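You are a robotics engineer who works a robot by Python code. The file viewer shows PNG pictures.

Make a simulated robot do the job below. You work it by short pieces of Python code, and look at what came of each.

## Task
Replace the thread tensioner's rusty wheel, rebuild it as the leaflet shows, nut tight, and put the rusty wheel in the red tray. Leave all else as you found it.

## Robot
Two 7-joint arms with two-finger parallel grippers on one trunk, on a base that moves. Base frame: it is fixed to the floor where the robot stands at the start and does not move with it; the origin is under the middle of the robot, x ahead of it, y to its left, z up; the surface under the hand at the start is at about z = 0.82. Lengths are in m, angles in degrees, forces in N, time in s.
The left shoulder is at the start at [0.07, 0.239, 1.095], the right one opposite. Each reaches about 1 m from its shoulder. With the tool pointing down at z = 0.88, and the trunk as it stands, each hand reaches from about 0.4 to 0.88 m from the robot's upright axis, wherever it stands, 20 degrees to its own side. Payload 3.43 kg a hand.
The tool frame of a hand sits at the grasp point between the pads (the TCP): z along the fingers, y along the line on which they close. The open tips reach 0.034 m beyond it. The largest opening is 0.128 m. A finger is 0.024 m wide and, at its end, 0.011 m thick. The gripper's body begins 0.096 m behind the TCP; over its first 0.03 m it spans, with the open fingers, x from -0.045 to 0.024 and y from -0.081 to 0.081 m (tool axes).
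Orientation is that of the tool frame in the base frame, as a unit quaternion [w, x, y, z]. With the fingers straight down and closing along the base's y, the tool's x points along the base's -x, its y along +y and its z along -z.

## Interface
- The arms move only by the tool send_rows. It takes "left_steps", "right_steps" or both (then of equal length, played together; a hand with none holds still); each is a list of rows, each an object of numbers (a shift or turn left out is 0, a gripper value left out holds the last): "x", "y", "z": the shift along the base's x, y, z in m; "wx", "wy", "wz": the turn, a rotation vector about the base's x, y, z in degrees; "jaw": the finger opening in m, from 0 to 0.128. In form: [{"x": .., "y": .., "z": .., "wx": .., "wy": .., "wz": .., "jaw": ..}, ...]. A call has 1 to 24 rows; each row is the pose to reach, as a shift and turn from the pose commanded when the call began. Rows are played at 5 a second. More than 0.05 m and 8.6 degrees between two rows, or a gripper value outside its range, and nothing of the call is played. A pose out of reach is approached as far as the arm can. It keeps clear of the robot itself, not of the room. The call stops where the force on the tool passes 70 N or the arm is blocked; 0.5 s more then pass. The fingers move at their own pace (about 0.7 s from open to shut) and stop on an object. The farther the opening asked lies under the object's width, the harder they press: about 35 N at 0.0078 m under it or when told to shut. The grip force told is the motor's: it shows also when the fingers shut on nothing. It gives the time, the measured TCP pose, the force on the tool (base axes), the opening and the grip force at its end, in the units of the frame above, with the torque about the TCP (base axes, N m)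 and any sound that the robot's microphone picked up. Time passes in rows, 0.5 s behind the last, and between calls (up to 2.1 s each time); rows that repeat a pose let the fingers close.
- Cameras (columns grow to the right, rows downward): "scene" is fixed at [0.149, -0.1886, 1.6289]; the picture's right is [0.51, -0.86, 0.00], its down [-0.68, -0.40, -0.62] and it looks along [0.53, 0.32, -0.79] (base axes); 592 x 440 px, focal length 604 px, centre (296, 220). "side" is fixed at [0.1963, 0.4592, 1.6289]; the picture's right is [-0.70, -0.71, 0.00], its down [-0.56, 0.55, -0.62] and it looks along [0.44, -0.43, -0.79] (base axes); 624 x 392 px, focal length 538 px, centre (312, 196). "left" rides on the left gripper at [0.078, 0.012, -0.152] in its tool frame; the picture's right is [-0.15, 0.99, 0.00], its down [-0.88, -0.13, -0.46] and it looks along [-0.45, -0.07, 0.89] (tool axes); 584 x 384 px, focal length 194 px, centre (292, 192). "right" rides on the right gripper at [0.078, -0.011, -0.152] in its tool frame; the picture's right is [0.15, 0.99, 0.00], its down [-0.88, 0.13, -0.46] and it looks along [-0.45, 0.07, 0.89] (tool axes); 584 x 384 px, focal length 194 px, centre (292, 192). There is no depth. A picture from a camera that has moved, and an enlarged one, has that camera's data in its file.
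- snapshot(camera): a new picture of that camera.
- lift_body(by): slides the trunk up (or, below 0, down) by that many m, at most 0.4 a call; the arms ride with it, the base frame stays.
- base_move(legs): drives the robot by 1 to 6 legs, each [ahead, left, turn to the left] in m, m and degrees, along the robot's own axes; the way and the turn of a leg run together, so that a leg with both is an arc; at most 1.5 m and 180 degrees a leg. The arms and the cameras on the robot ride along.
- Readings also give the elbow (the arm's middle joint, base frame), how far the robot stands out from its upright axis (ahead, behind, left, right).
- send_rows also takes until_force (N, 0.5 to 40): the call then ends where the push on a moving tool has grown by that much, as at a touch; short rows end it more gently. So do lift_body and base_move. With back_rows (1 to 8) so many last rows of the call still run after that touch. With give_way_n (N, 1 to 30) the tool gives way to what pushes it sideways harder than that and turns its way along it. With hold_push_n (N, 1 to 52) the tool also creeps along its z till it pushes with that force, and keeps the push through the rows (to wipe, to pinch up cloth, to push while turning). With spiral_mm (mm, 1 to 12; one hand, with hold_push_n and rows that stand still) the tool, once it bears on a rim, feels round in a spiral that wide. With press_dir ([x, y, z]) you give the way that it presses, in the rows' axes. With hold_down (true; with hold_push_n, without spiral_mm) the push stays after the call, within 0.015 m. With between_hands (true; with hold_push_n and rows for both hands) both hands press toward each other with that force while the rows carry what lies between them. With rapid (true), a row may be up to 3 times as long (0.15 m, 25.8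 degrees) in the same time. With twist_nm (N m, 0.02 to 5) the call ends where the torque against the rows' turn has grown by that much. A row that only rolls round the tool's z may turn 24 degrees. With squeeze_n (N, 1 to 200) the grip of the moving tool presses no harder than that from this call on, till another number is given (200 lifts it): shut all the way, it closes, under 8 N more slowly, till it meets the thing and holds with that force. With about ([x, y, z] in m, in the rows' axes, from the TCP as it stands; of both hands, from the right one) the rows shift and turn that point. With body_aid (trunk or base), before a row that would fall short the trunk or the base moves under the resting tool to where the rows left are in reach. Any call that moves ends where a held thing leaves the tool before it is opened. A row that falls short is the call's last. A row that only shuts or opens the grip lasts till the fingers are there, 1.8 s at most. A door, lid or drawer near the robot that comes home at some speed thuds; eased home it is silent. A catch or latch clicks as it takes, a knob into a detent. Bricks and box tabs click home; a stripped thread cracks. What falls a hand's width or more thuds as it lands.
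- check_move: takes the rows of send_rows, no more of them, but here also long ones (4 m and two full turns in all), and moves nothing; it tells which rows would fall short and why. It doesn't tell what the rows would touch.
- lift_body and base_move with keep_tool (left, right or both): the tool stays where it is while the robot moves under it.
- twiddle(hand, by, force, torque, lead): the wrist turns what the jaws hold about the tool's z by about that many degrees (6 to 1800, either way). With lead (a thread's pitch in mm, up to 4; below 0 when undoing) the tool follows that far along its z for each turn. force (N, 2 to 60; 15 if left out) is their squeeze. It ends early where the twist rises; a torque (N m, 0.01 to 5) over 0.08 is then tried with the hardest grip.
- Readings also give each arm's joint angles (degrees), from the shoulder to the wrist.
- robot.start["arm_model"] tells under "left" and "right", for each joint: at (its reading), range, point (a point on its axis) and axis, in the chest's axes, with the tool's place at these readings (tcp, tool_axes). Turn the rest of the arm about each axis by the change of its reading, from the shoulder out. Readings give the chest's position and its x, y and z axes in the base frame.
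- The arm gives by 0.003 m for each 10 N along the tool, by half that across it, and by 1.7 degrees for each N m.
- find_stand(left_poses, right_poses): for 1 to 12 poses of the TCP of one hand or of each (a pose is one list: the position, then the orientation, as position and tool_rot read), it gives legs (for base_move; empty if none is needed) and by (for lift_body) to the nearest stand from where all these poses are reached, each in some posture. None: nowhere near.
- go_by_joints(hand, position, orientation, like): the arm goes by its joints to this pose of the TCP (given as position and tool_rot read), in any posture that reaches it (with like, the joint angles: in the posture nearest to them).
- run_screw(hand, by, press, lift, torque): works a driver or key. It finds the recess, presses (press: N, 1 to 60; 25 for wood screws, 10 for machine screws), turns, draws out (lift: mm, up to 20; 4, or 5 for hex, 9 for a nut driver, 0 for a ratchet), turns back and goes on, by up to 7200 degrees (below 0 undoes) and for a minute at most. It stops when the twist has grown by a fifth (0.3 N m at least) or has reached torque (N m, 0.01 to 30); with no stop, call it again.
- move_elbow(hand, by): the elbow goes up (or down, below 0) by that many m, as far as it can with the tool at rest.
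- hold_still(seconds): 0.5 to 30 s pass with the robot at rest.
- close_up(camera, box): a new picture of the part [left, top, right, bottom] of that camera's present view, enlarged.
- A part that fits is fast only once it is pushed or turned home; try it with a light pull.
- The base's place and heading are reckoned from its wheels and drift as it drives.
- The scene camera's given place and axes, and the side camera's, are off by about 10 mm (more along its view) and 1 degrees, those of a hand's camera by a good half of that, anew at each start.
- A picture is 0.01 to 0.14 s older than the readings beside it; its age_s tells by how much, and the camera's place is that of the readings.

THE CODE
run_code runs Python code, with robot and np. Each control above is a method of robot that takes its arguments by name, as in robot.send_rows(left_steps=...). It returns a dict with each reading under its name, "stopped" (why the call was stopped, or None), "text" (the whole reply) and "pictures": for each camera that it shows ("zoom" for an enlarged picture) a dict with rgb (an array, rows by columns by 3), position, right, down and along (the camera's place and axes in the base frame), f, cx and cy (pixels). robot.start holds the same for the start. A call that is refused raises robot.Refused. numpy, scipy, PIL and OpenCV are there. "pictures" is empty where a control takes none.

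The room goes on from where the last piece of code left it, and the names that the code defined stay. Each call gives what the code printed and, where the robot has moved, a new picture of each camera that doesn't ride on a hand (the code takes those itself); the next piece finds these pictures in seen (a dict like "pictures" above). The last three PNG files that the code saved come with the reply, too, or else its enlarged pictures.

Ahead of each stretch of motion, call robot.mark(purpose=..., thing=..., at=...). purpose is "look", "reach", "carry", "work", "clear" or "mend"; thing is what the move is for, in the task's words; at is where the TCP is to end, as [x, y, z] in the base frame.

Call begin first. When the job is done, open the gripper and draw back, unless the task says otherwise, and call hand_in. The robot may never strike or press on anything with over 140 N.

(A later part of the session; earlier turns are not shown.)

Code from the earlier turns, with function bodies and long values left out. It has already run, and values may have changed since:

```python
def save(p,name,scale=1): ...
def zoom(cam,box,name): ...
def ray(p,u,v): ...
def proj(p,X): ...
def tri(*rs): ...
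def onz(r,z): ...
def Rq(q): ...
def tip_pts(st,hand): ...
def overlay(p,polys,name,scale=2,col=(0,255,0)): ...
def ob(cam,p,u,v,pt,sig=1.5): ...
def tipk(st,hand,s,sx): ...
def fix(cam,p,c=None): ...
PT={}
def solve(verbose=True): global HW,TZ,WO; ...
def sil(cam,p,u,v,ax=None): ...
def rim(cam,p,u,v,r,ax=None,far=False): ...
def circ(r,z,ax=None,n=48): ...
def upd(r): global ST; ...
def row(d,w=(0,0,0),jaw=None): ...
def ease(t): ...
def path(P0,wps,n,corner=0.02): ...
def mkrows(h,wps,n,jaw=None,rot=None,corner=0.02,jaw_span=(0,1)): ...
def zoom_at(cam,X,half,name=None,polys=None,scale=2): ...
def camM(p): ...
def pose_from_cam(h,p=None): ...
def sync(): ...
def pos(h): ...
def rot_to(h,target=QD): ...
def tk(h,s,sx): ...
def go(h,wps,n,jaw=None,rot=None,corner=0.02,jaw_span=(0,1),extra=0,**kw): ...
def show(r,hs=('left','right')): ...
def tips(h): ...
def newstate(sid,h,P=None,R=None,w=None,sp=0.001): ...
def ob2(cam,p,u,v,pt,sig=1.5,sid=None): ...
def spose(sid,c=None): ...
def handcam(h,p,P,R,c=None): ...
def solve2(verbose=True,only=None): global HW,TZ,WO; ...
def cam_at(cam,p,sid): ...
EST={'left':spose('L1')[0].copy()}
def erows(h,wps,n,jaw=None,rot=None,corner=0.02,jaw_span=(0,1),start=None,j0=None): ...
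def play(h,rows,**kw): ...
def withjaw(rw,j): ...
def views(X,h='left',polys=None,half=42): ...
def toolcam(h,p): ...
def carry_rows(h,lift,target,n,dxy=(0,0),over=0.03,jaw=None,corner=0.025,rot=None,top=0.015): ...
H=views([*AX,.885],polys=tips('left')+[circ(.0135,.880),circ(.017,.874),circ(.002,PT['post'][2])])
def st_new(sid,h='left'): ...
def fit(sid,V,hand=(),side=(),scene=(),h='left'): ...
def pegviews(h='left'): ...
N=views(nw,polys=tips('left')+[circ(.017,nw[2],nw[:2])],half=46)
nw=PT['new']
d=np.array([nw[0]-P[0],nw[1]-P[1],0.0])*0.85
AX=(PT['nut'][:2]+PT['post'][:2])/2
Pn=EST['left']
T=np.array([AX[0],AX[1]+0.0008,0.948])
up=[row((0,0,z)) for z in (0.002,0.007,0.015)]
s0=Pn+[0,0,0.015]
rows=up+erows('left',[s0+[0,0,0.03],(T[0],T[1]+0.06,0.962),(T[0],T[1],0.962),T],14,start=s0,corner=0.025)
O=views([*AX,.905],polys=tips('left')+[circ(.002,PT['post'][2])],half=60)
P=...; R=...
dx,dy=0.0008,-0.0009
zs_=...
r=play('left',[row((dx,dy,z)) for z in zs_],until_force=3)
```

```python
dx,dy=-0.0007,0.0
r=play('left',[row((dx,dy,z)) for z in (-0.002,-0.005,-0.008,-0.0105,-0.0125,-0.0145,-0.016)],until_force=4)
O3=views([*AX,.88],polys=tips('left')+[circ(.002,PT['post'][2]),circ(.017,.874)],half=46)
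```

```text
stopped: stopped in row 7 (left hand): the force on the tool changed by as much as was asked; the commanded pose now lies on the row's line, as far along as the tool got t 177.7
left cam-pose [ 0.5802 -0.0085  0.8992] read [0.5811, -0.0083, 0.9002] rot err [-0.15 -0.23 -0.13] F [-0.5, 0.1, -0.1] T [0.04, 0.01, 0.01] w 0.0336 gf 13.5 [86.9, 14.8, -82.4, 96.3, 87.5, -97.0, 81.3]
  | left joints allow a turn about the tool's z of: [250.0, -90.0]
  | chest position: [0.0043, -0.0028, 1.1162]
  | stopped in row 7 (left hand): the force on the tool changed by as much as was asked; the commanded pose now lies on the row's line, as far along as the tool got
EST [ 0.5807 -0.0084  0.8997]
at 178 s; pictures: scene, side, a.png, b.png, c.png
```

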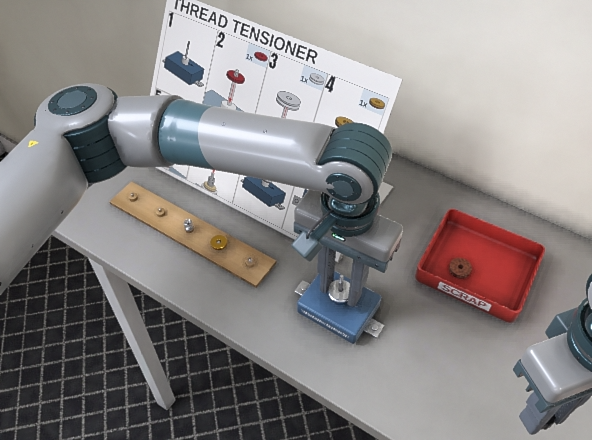

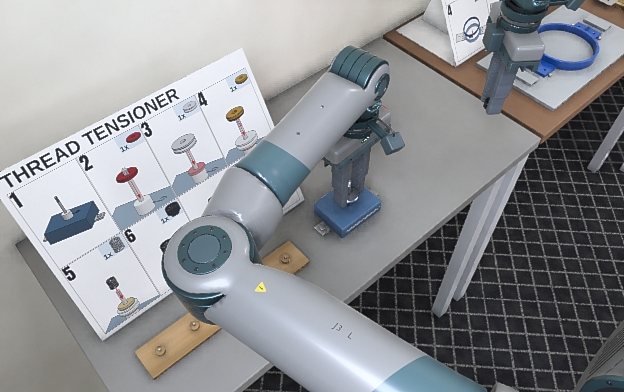

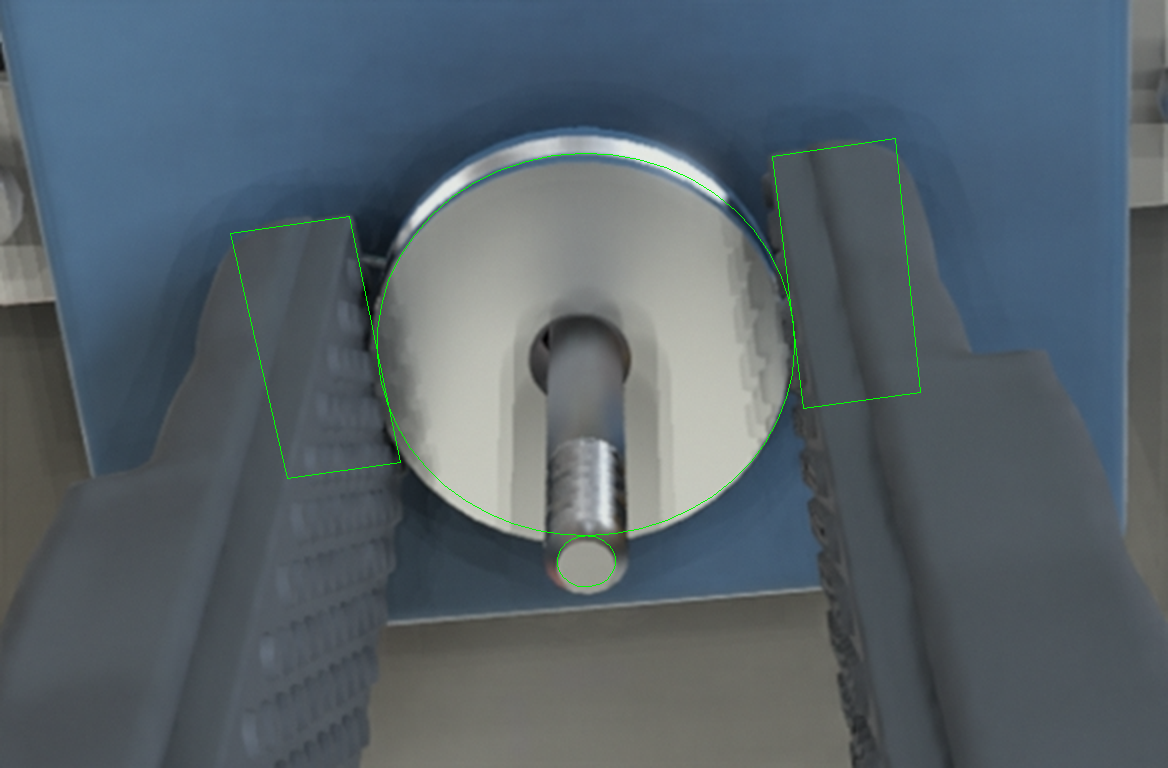

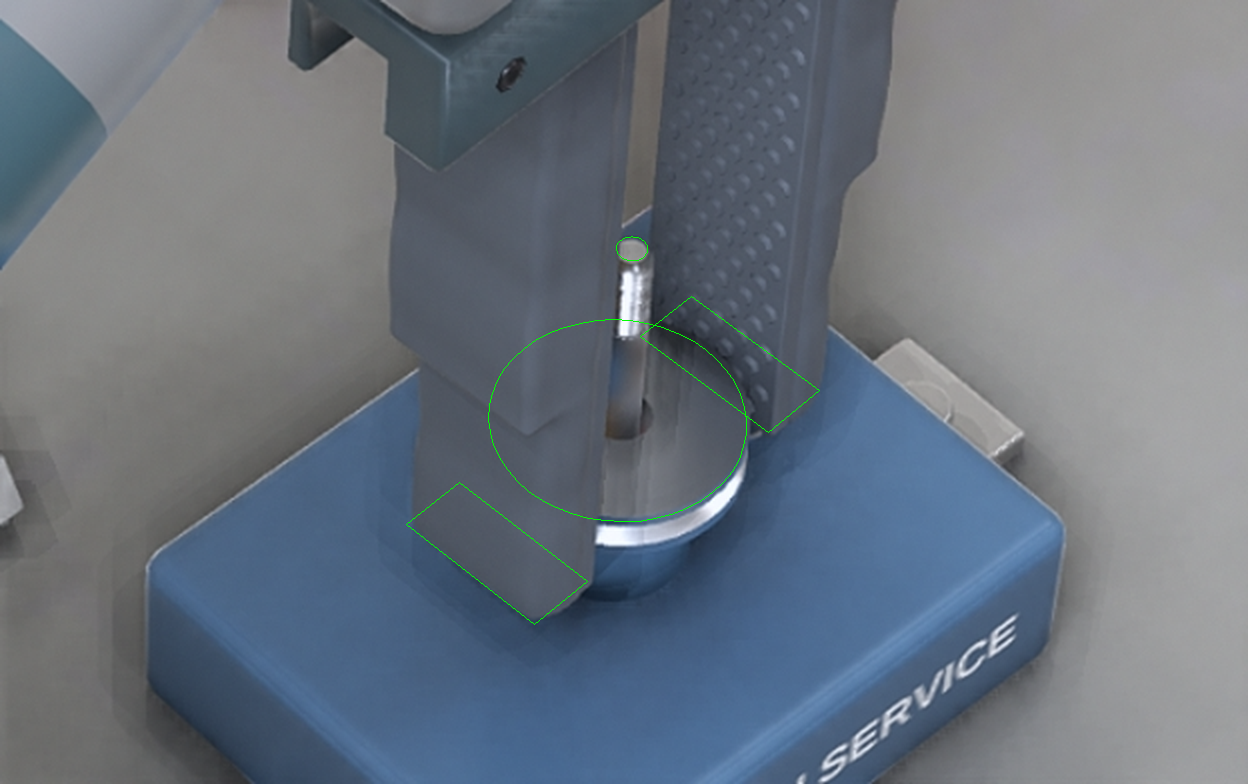

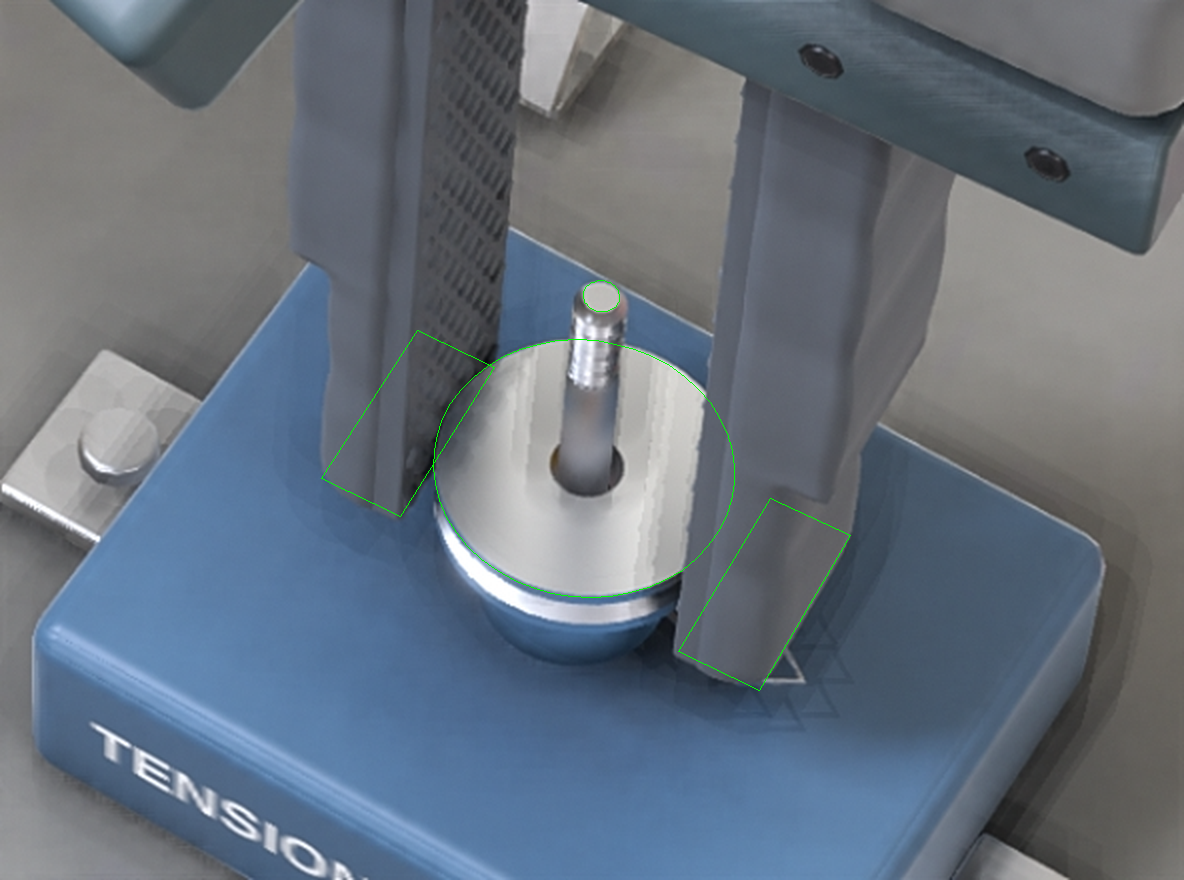

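```python
dpk,e=tri(ray(fix('side',N[1]),234/2,678/2),ray(fix('scene',N[2]),195/2,222/2));print('parked disc',dpk,e)
EST['left']=np.array([0.5800,-0.0085,0.8988]);Pn=EST['left']
robot.mark(purpose='clear',thing='new wheel',at=list(Pn+[0,0,0.05]))
rows=[row((0,0,0),jaw=0.043),row((0,0,0.004)),row((0,0,0.014)),row((0,0,0.03)),row((0,0,0.045)),row((0,0,0.054))]
r=play('left',rows)
robot.mark(purpose='reach',thing='yellow disc',at=[0.5826,0.2109,0.8694])
Pn=EST['left'];T=np.array([0.5828,0.2109-0.0012,0.8700])
rows=erows('left',[Pn+[0,0.004,0.007],Pn+[0,0.045,0.007],T+[0,0,0.04],T],14,corner=0.02)
rows[5]['jaw']=0.038
for q in rows: print((Pn+[q['x'],q['y'],q['z']]).round(4),q.get('jaw'))
r=play('left',rows)
Q=views(PT['p1'],polys=tips('left')+[circ(.0016,PT['p1'][2],PT['p1'][:2])])
```

```text
parked disc [0.583  0.2103 0.8395] [0.0, 0.0]
stopped: None t 179.8
left cam-pose [ 0.5804 -0.0093  0.9537] read [0.58, -0.0097, 0.9541] rot err [-0.07 -0.13 -0.1 ] F [-0.1, 0.2, -0.4] T [-0.02, 0.01, -0.04] w 0.0431 gf 0.1 [90.8, 14.3, -79.4, 95.4, 91.6, -100.7, 81.4]
  | left joints allow a turn about the tool's z of: [250.0, -90.0]
  | chest position: [0.0044, -0.0029, 1.1163]
EST [ 0.58   -0.0085  0.9528]
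[ 0.58   -0.0066  0.9561] None
[0.58   0.0033 0.9593] None
[0.58   0.0197 0.9598] None
[0.5801 0.0407 0.9577] None
[0.5805 0.0644 0.9518] None
[0.5809 0.0901 0.9444] 0.038
[0.5813 0.117  0.9367] None
[0.5817 0.1438 0.9289] None
[0.5822 0.1696 0.9215] None
[0.5825 0.193  0.9147] None
[0.5828 0.2079 0.9008] None
[0.5828 0.2097 0.8845] None
[0.5828 0.2097 0.8738] None
[0.5828 0.2097 0.87  ] None
stopped: None t 183.0
left cam-pose [0.5818 0.2101 0.8715] read [0.5827, 0.2088, 0.8721] rot err [ 0.07 -0.1  -0.03] F [-0.2, 0.0, 0.2] T [0.02, -0.01, 0.01] w 0.0383 gf 0.0 [85.4, 42.1, -84.6, 107.8, 87.2, -93.0, 65.5]
  | left joints allow a turn about the tool's z of: [230.0, -100.0]
  | chest position: [0.0042, -0.0006, 1.1176]
EST [0.5828 0.2097 0.87  ]
at 183 s; pictures: scene, side, a.png, b.png, c.png
```

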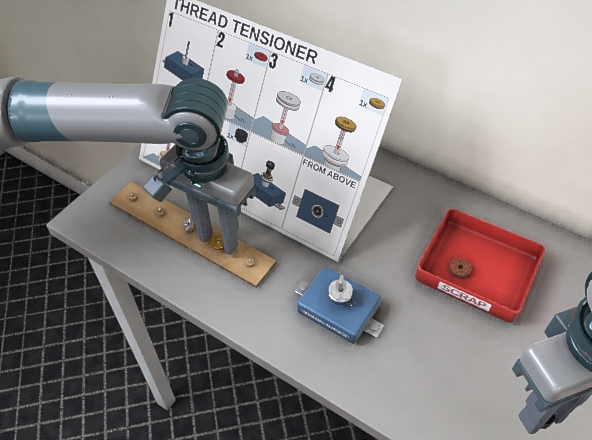

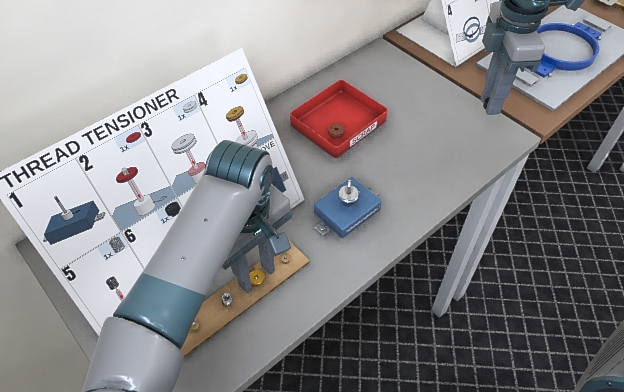

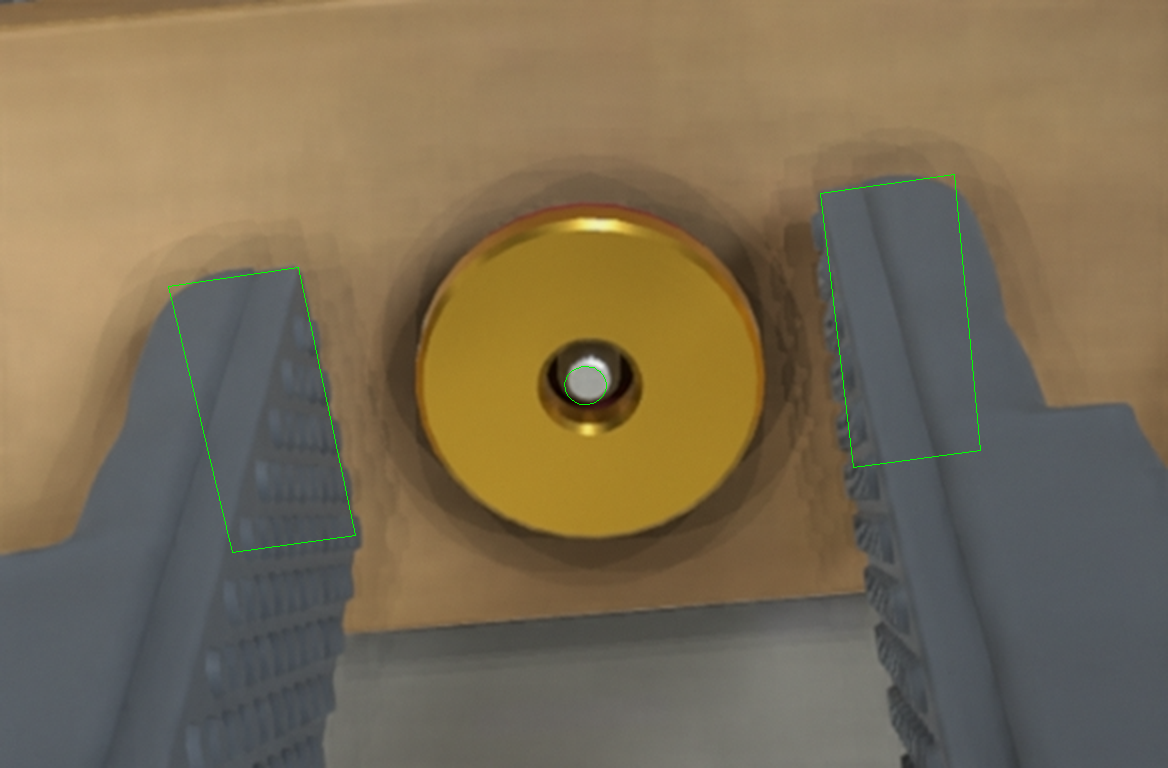

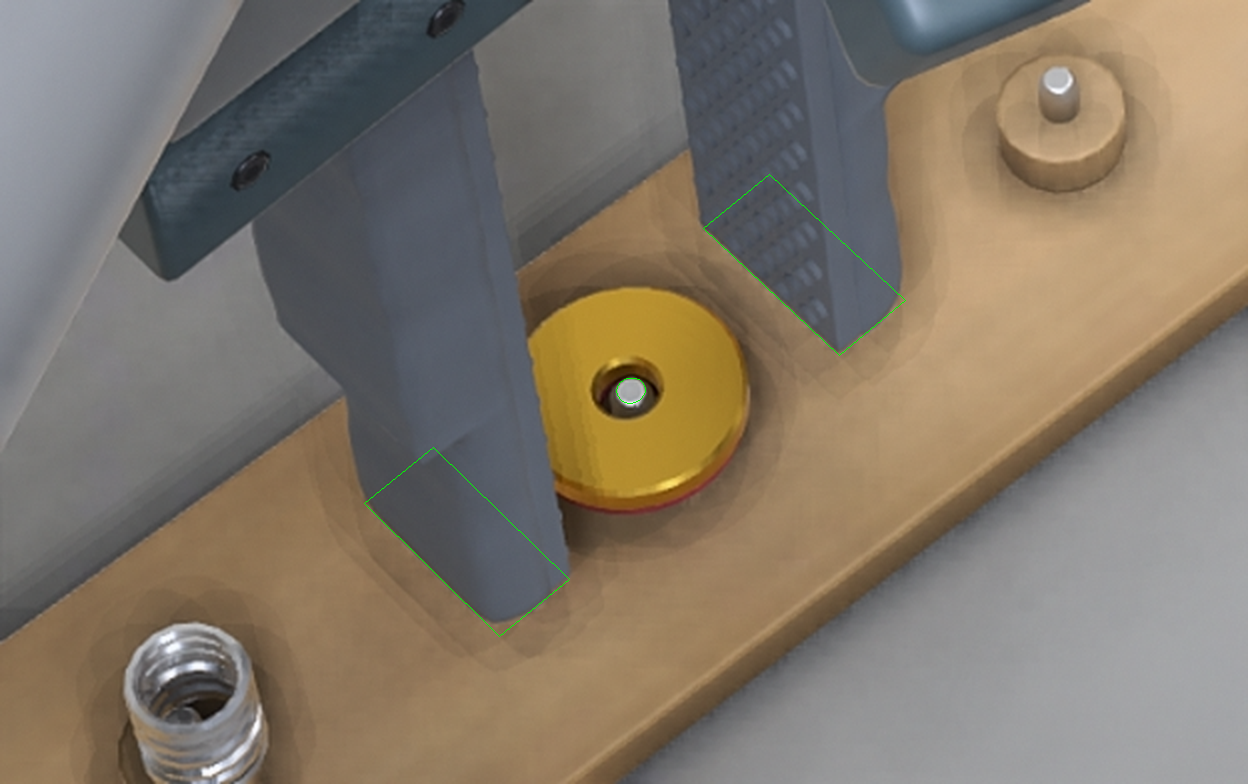

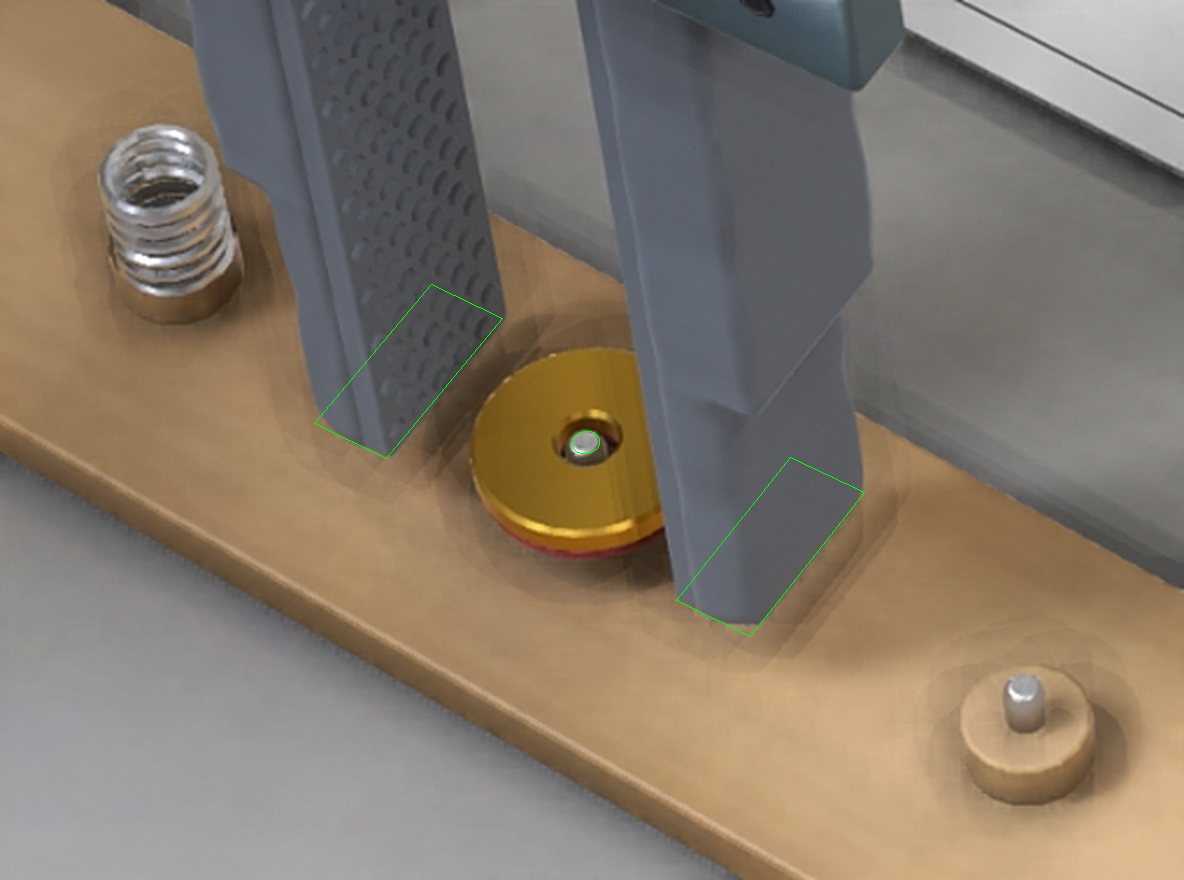

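```python
PT['dpk']=dpk
P,R=fit('L12',Q,hand=[((-1,1),299,267),((1,1),821,193),('p1',587,382),('dpk',590,387)],side=[((-1,1),838,351),((-1,-1),703,225),('p1',630,391),('dpk',627,388)],scene=[((1,1),389,456),((1,-1),506,313),((-1,1),677,596),('p1',585,441),('dpk',587,440)])
dp=PT['dpk'];d=np.array([(dp[0]-P[0])*0.9,(dp[1]-P[1])*0.9,dp[2]+0.0294-P[2]]);print(dp,d)
print('spring',tri(ray(fix('side',Q[1]),189/2,675/2),ray(fix('scene',Q[2]),160/2,170/2)))
r=play('left',[row(d*[1,1,0.7]),row(d),row(d),row(d,jaw=0.0)],squeeze_n=10)
Q2=views(PT['p1'],polys=tips('left')+[circ(.0016,PT['p1'][2],PT['p1'][:2])])
```

```text
L12 [0.5821 0.2099 0.8719] [-0.07  0.1   0.  ] corr [-0.0002  0.0004  0.0001] tip centre [0.582  0.2098 0.8379]
[0.5827 0.2104 0.8397] [ 0.0006  0.0005 -0.0028]
spring (array([0.5844, 0.2703, 0.8497]), [0.0, 0.0])
stopped: None t 184.7
left cam-pose [0.5828 0.2101 0.8677] read [0.5837, 0.2092, 0.8702] rot err [ 0.08 -0.32 -0.07] F [0.3, -0.2, -0.2] T [0.01, 0.04, 0.03] w 0.0265 gf 9.2 [85.1, 42.0, -84.7, 107.6, 87.0, -92.9, 65.4]
  | left_mean force: [0.06, 0.1, -0.15]
  | right_mean force: [0.32, 0.3, -0.09]
  | left joints allow a turn about the tool's z of: [230.0, -100.0]
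  | chest position: [0.0042, -0.0006, 1.1176]
EST [0.5827 0.2104 0.8691]
at 185 s; pictures: scene, side, a.png, b.png, c.png
```

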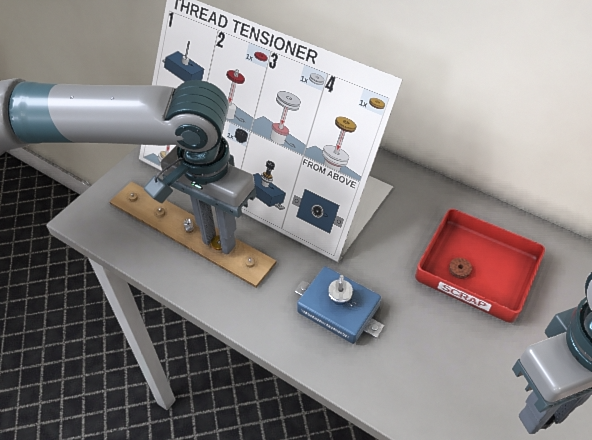

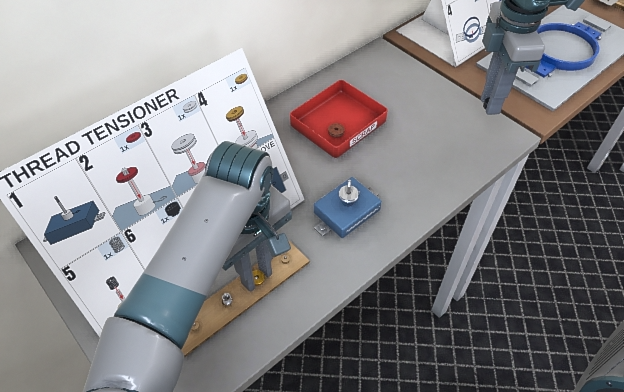

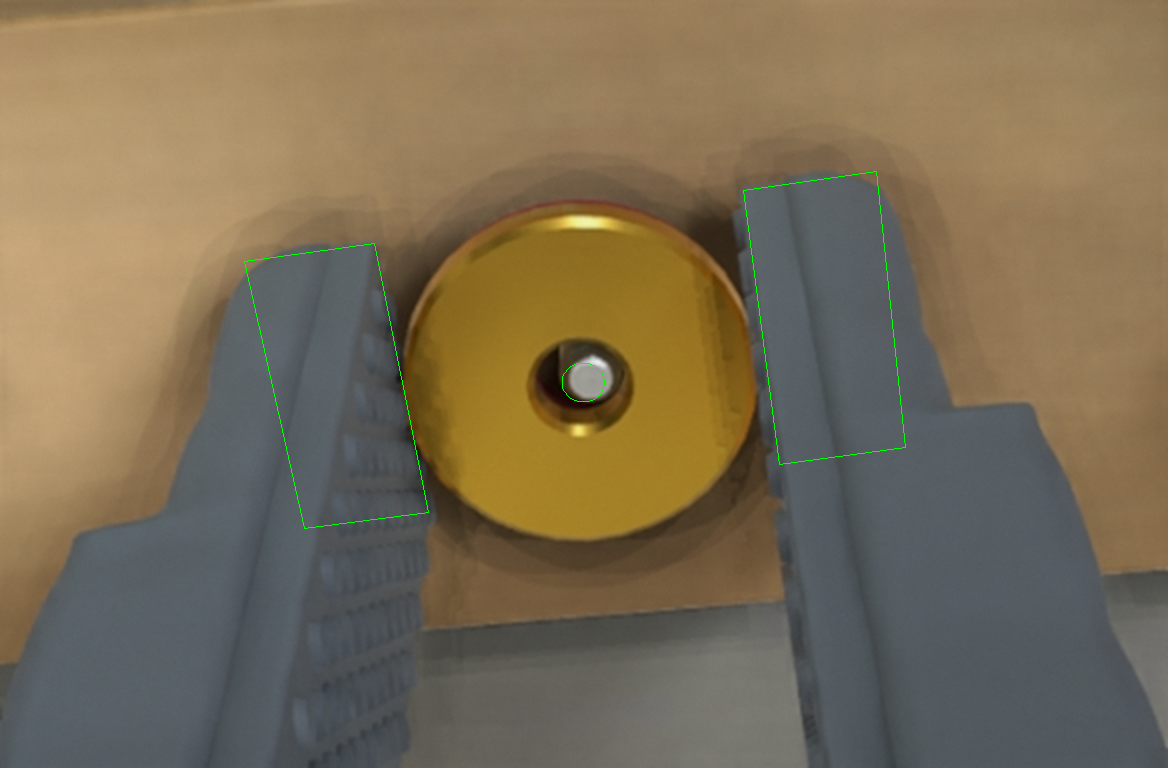

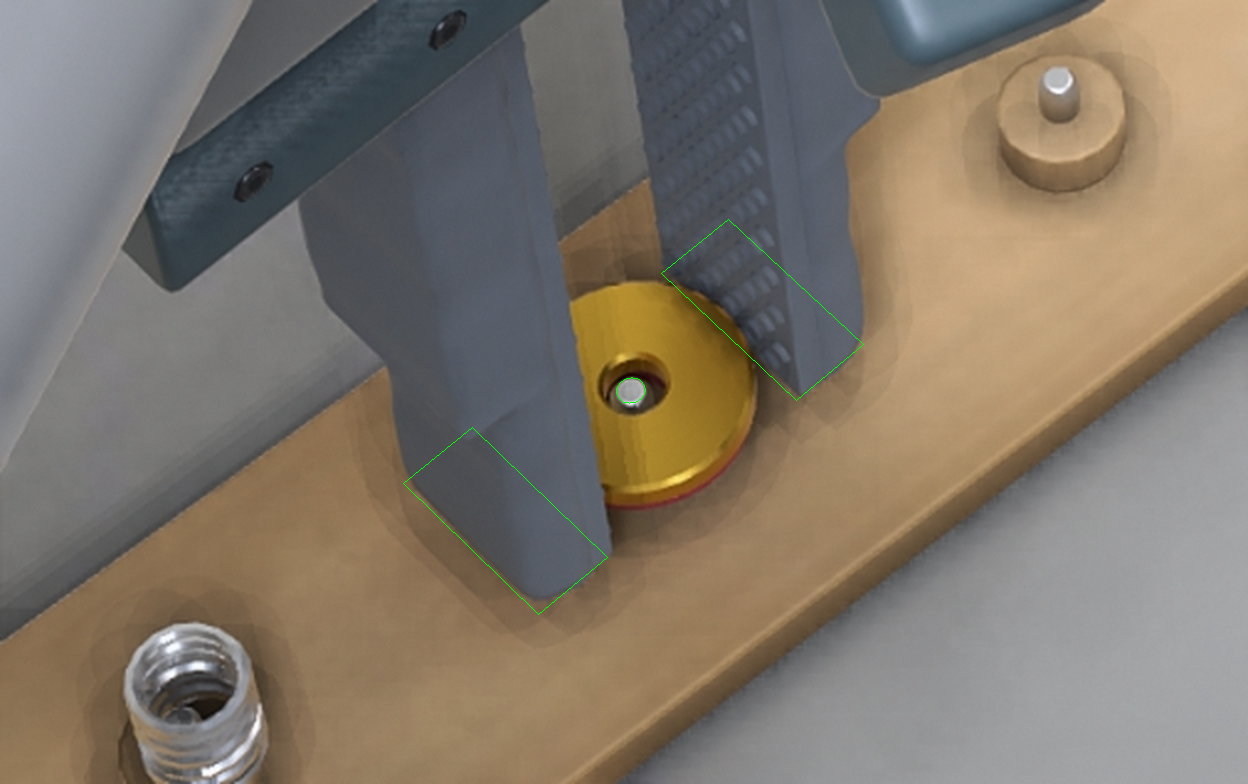

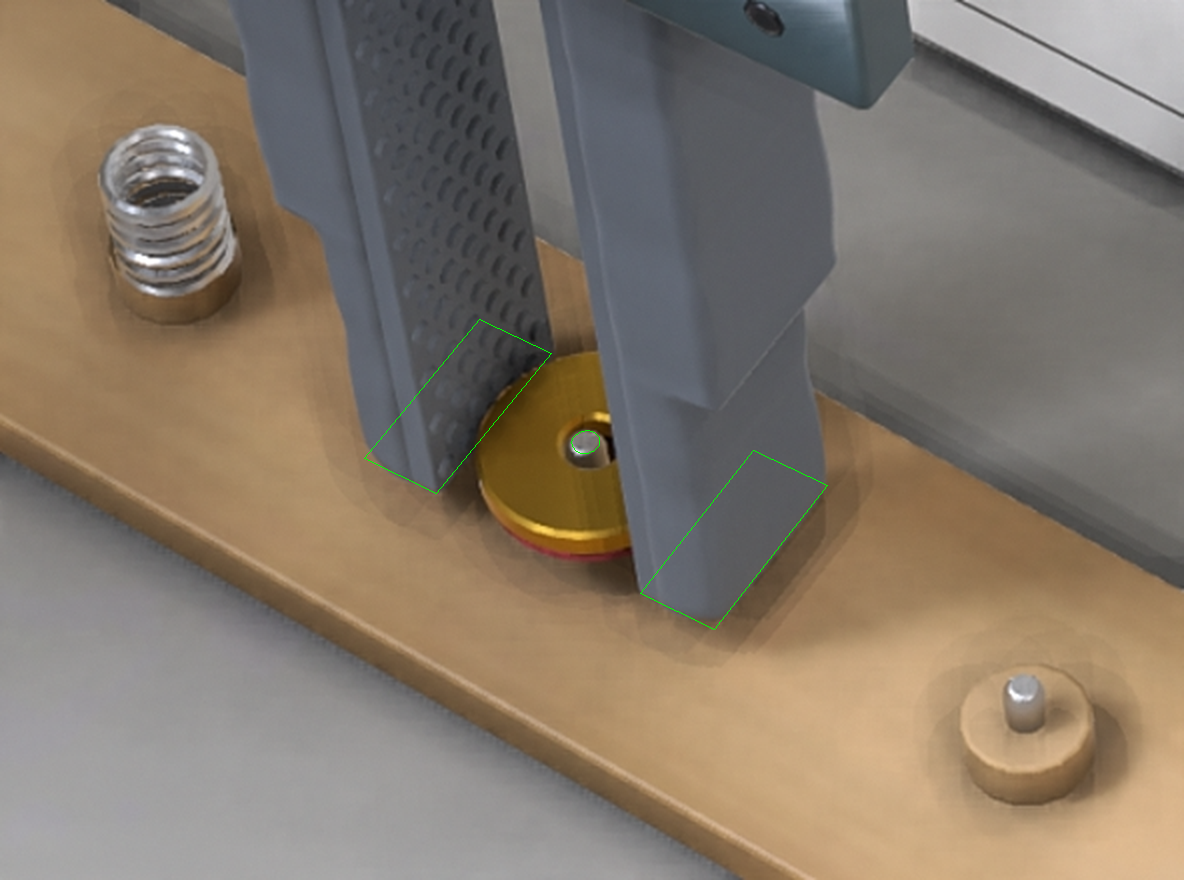

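```python
EST['left']=np.array([0.5828,0.2097,0.8688]);Pn=EST['left']
AX=PT['post'][:2].copy()
robot.mark(purpose='carry',thing='yellow disc',at=[AX[0],AX[1],0.9095])
T=np.array([AX[0]-0.0002,AX[1]+0.0006,0.9495])
up=[row((0,0,z)) for z in (0.002,0.007,0.015)]
s0=Pn+[0,0,0.015]
rows=up+erows('left',[s0+[0,0,0.028],(T[0],T[1]+0.065,0.963),(T[0],T[1],0.963),T],15,start=s0,corner=0.025)
r=play('left',rows)
U=views([*AX,.905],polys=tips('left')+[circ(.002,PT['post'][2])],half=56)
```

```text
stopped: None t 188.8
left cam-pose [ 0.5796 -0.0059  0.949 ] read [0.5792, -0.0075, 0.9497] rot err [-0.15  0.3  -0.07] F [0.1, 0.1, -0.4] T [0.02, 0.03, 0.01] w 0.0264 gf 9.4 [93.3, 15.0, -83.0, 96.0, 93.3, -97.3, 81.5]
  | left joints allow a turn about the tool's z of: [250.0, -90.0]
  | chest position: [0.0059, -0.0028, 1.1141]
EST [ 0.5794 -0.0074  0.9495]
at 189 s; pictures: scene, side, a.png, b.png, c.png
```

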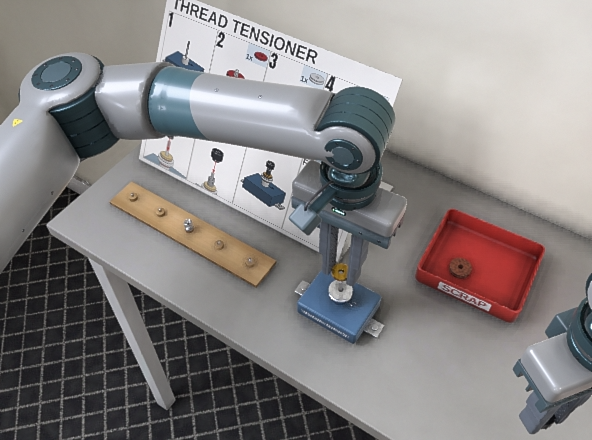

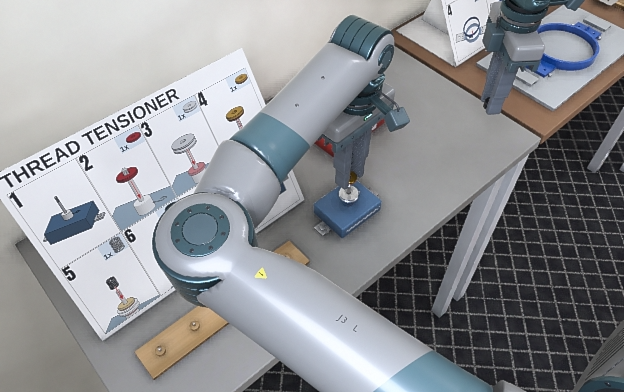

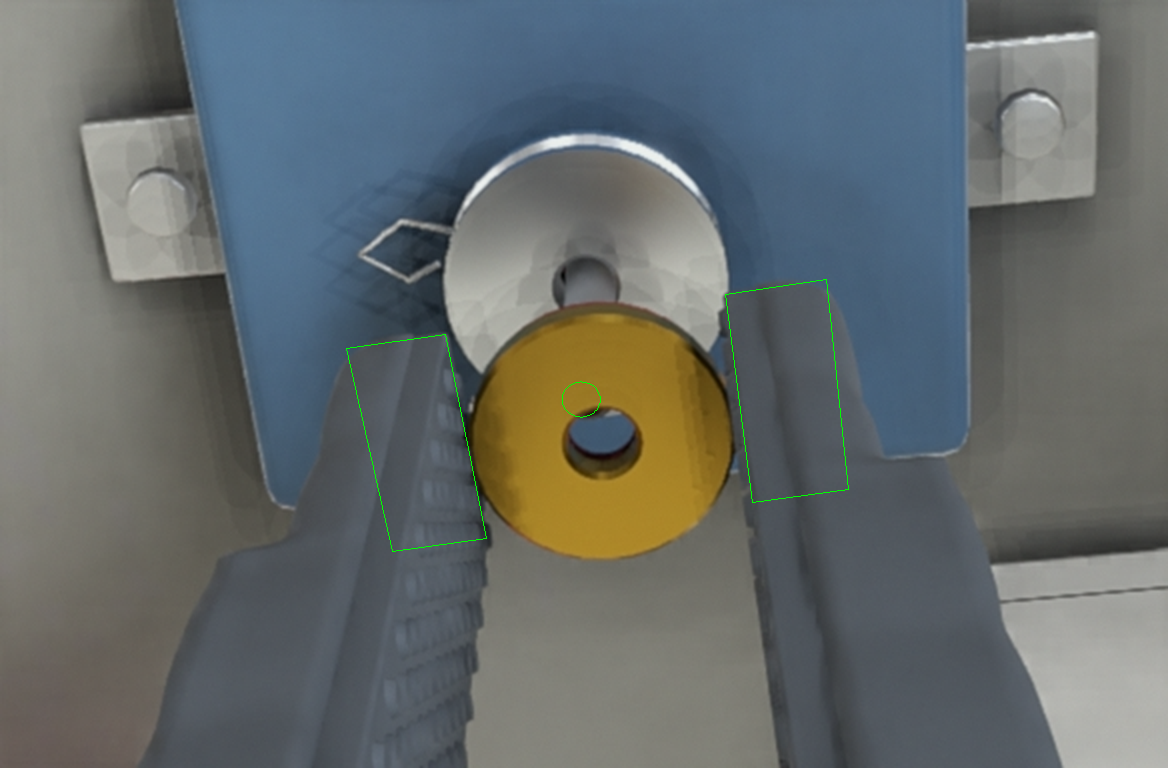

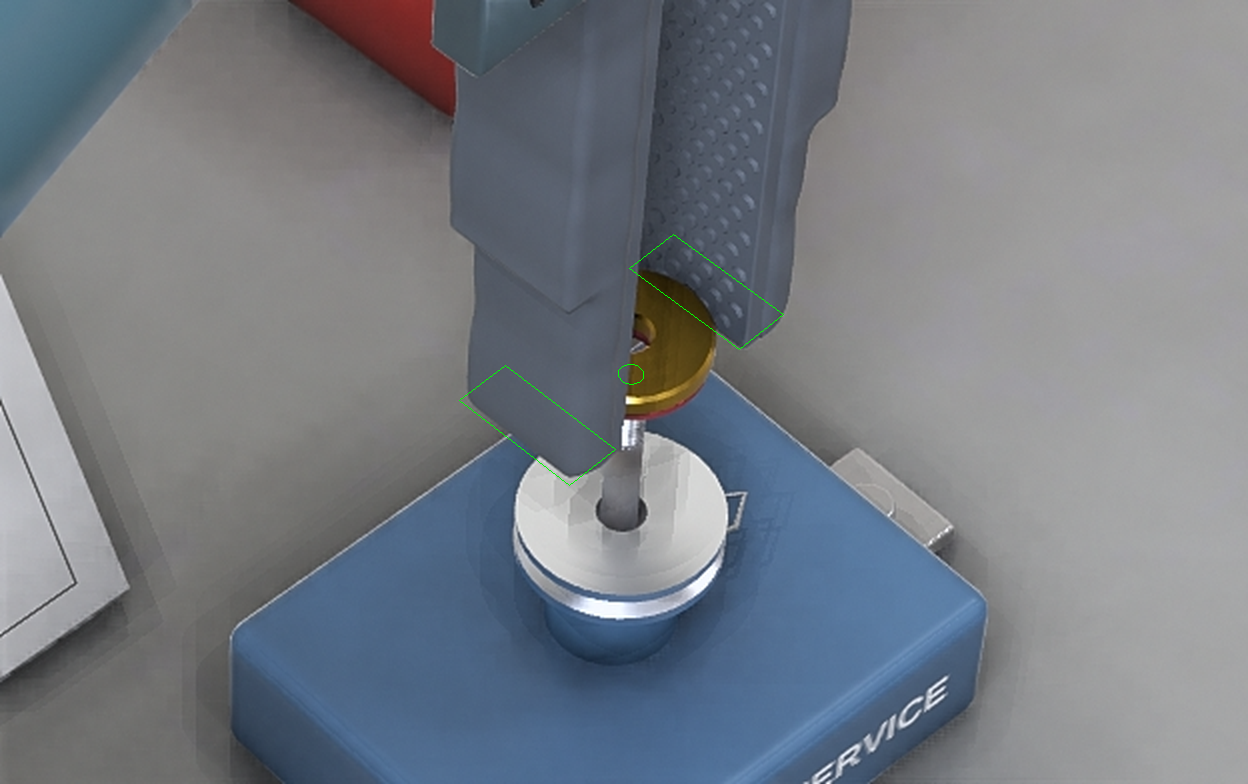

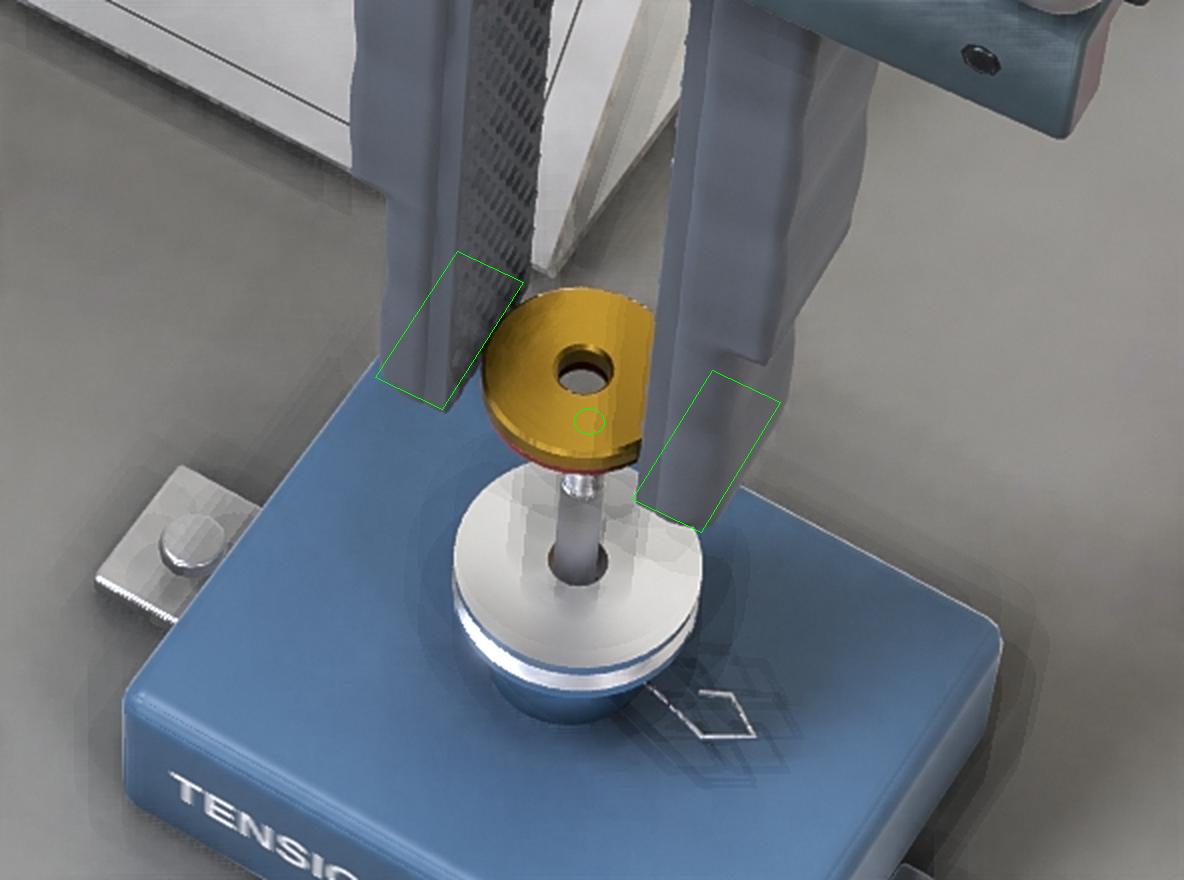

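```python
PT['d1']=np.array([0.5797,-0.007,0.92])
P,R=fit('L13',U,hand=[((-1,1),446,334),((1,1),726,294),('boltL',1031,126),('boltR',161,202),('wire',359,254),('d1',602,443)],side=[((-1,1),742,348),('d1',630,333)],scene=[((1,1),446,411),((-1,1),637,498),('d1',585,369),('boltL',193,541)])
print('hole',PT['d1'],'post',PT['post'],'in tool',R.T@(PT['d1']-P))
print('shift',PT['post'][:2]-PT['d1'][:2])
```

```text
L13 [ 0.5795 -0.0065  0.9494] [ 0.11 -0.27  0.12] corr [0.     0.0002 0.    ] tip centre [ 0.5796 -0.0064  0.9154]
hole [ 0.5797 -0.0065  0.9206] post [ 0.5796 -0.0081  0.9092] in tool [-0.0001 -0.0001  0.0287]
shift [-0.0001 -0.0015]
at 189 s; pictures: none, as the robot has not moved
```

```python
dx,dy=-0.0003,-0.0013
zs_=[-0.001,-0.0025,-0.0045,-0.007,-0.010,-0.014,-0.019,-0.024,-0.029,-0.034,-0.0375,-0.040,-0.0418,-0.043]
r=play('left',[row((dx,dy,z)) for z in zs_],until_force=4)
U2=views([*AX,.885],polys=tips('left')+[circ(.002,PT['post'][2]),circ(.0135,.8802)],half=42)
```

```text
stopped: stopped in row 9 (left hand): the force on the tool changed by as much as was asked; the commanded pose now lies on the row's line, as far along as the tool got t 191.2
left cam-pose [ 0.5792 -0.0072  0.9288] read [0.5805, -0.0081, 0.9296] rot err [-0.06  0.23 -0.11] F [0.5, -0.6, -0.3] T [-0.02, 0.0, -0.01] w 0.0264 gf 9.4 [91.6, 14.9, -83.8, 96.3, 91.6, -96.3, 81.6]
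  | left joints allow a turn about the tool's z of: [250.0, -90.0]
  | chest position: [0.0058, -0.0028, 1.114]
  | stopped in row 9 (left hand): the force on the tool changed by as much as was asked; the commanded pose now lies on the row's line, as far along as the tool got
EST [ 0.5799 -0.0076  0.9292]
at 191 s; pictures: scene, side, a.png, b.png, c.png
```

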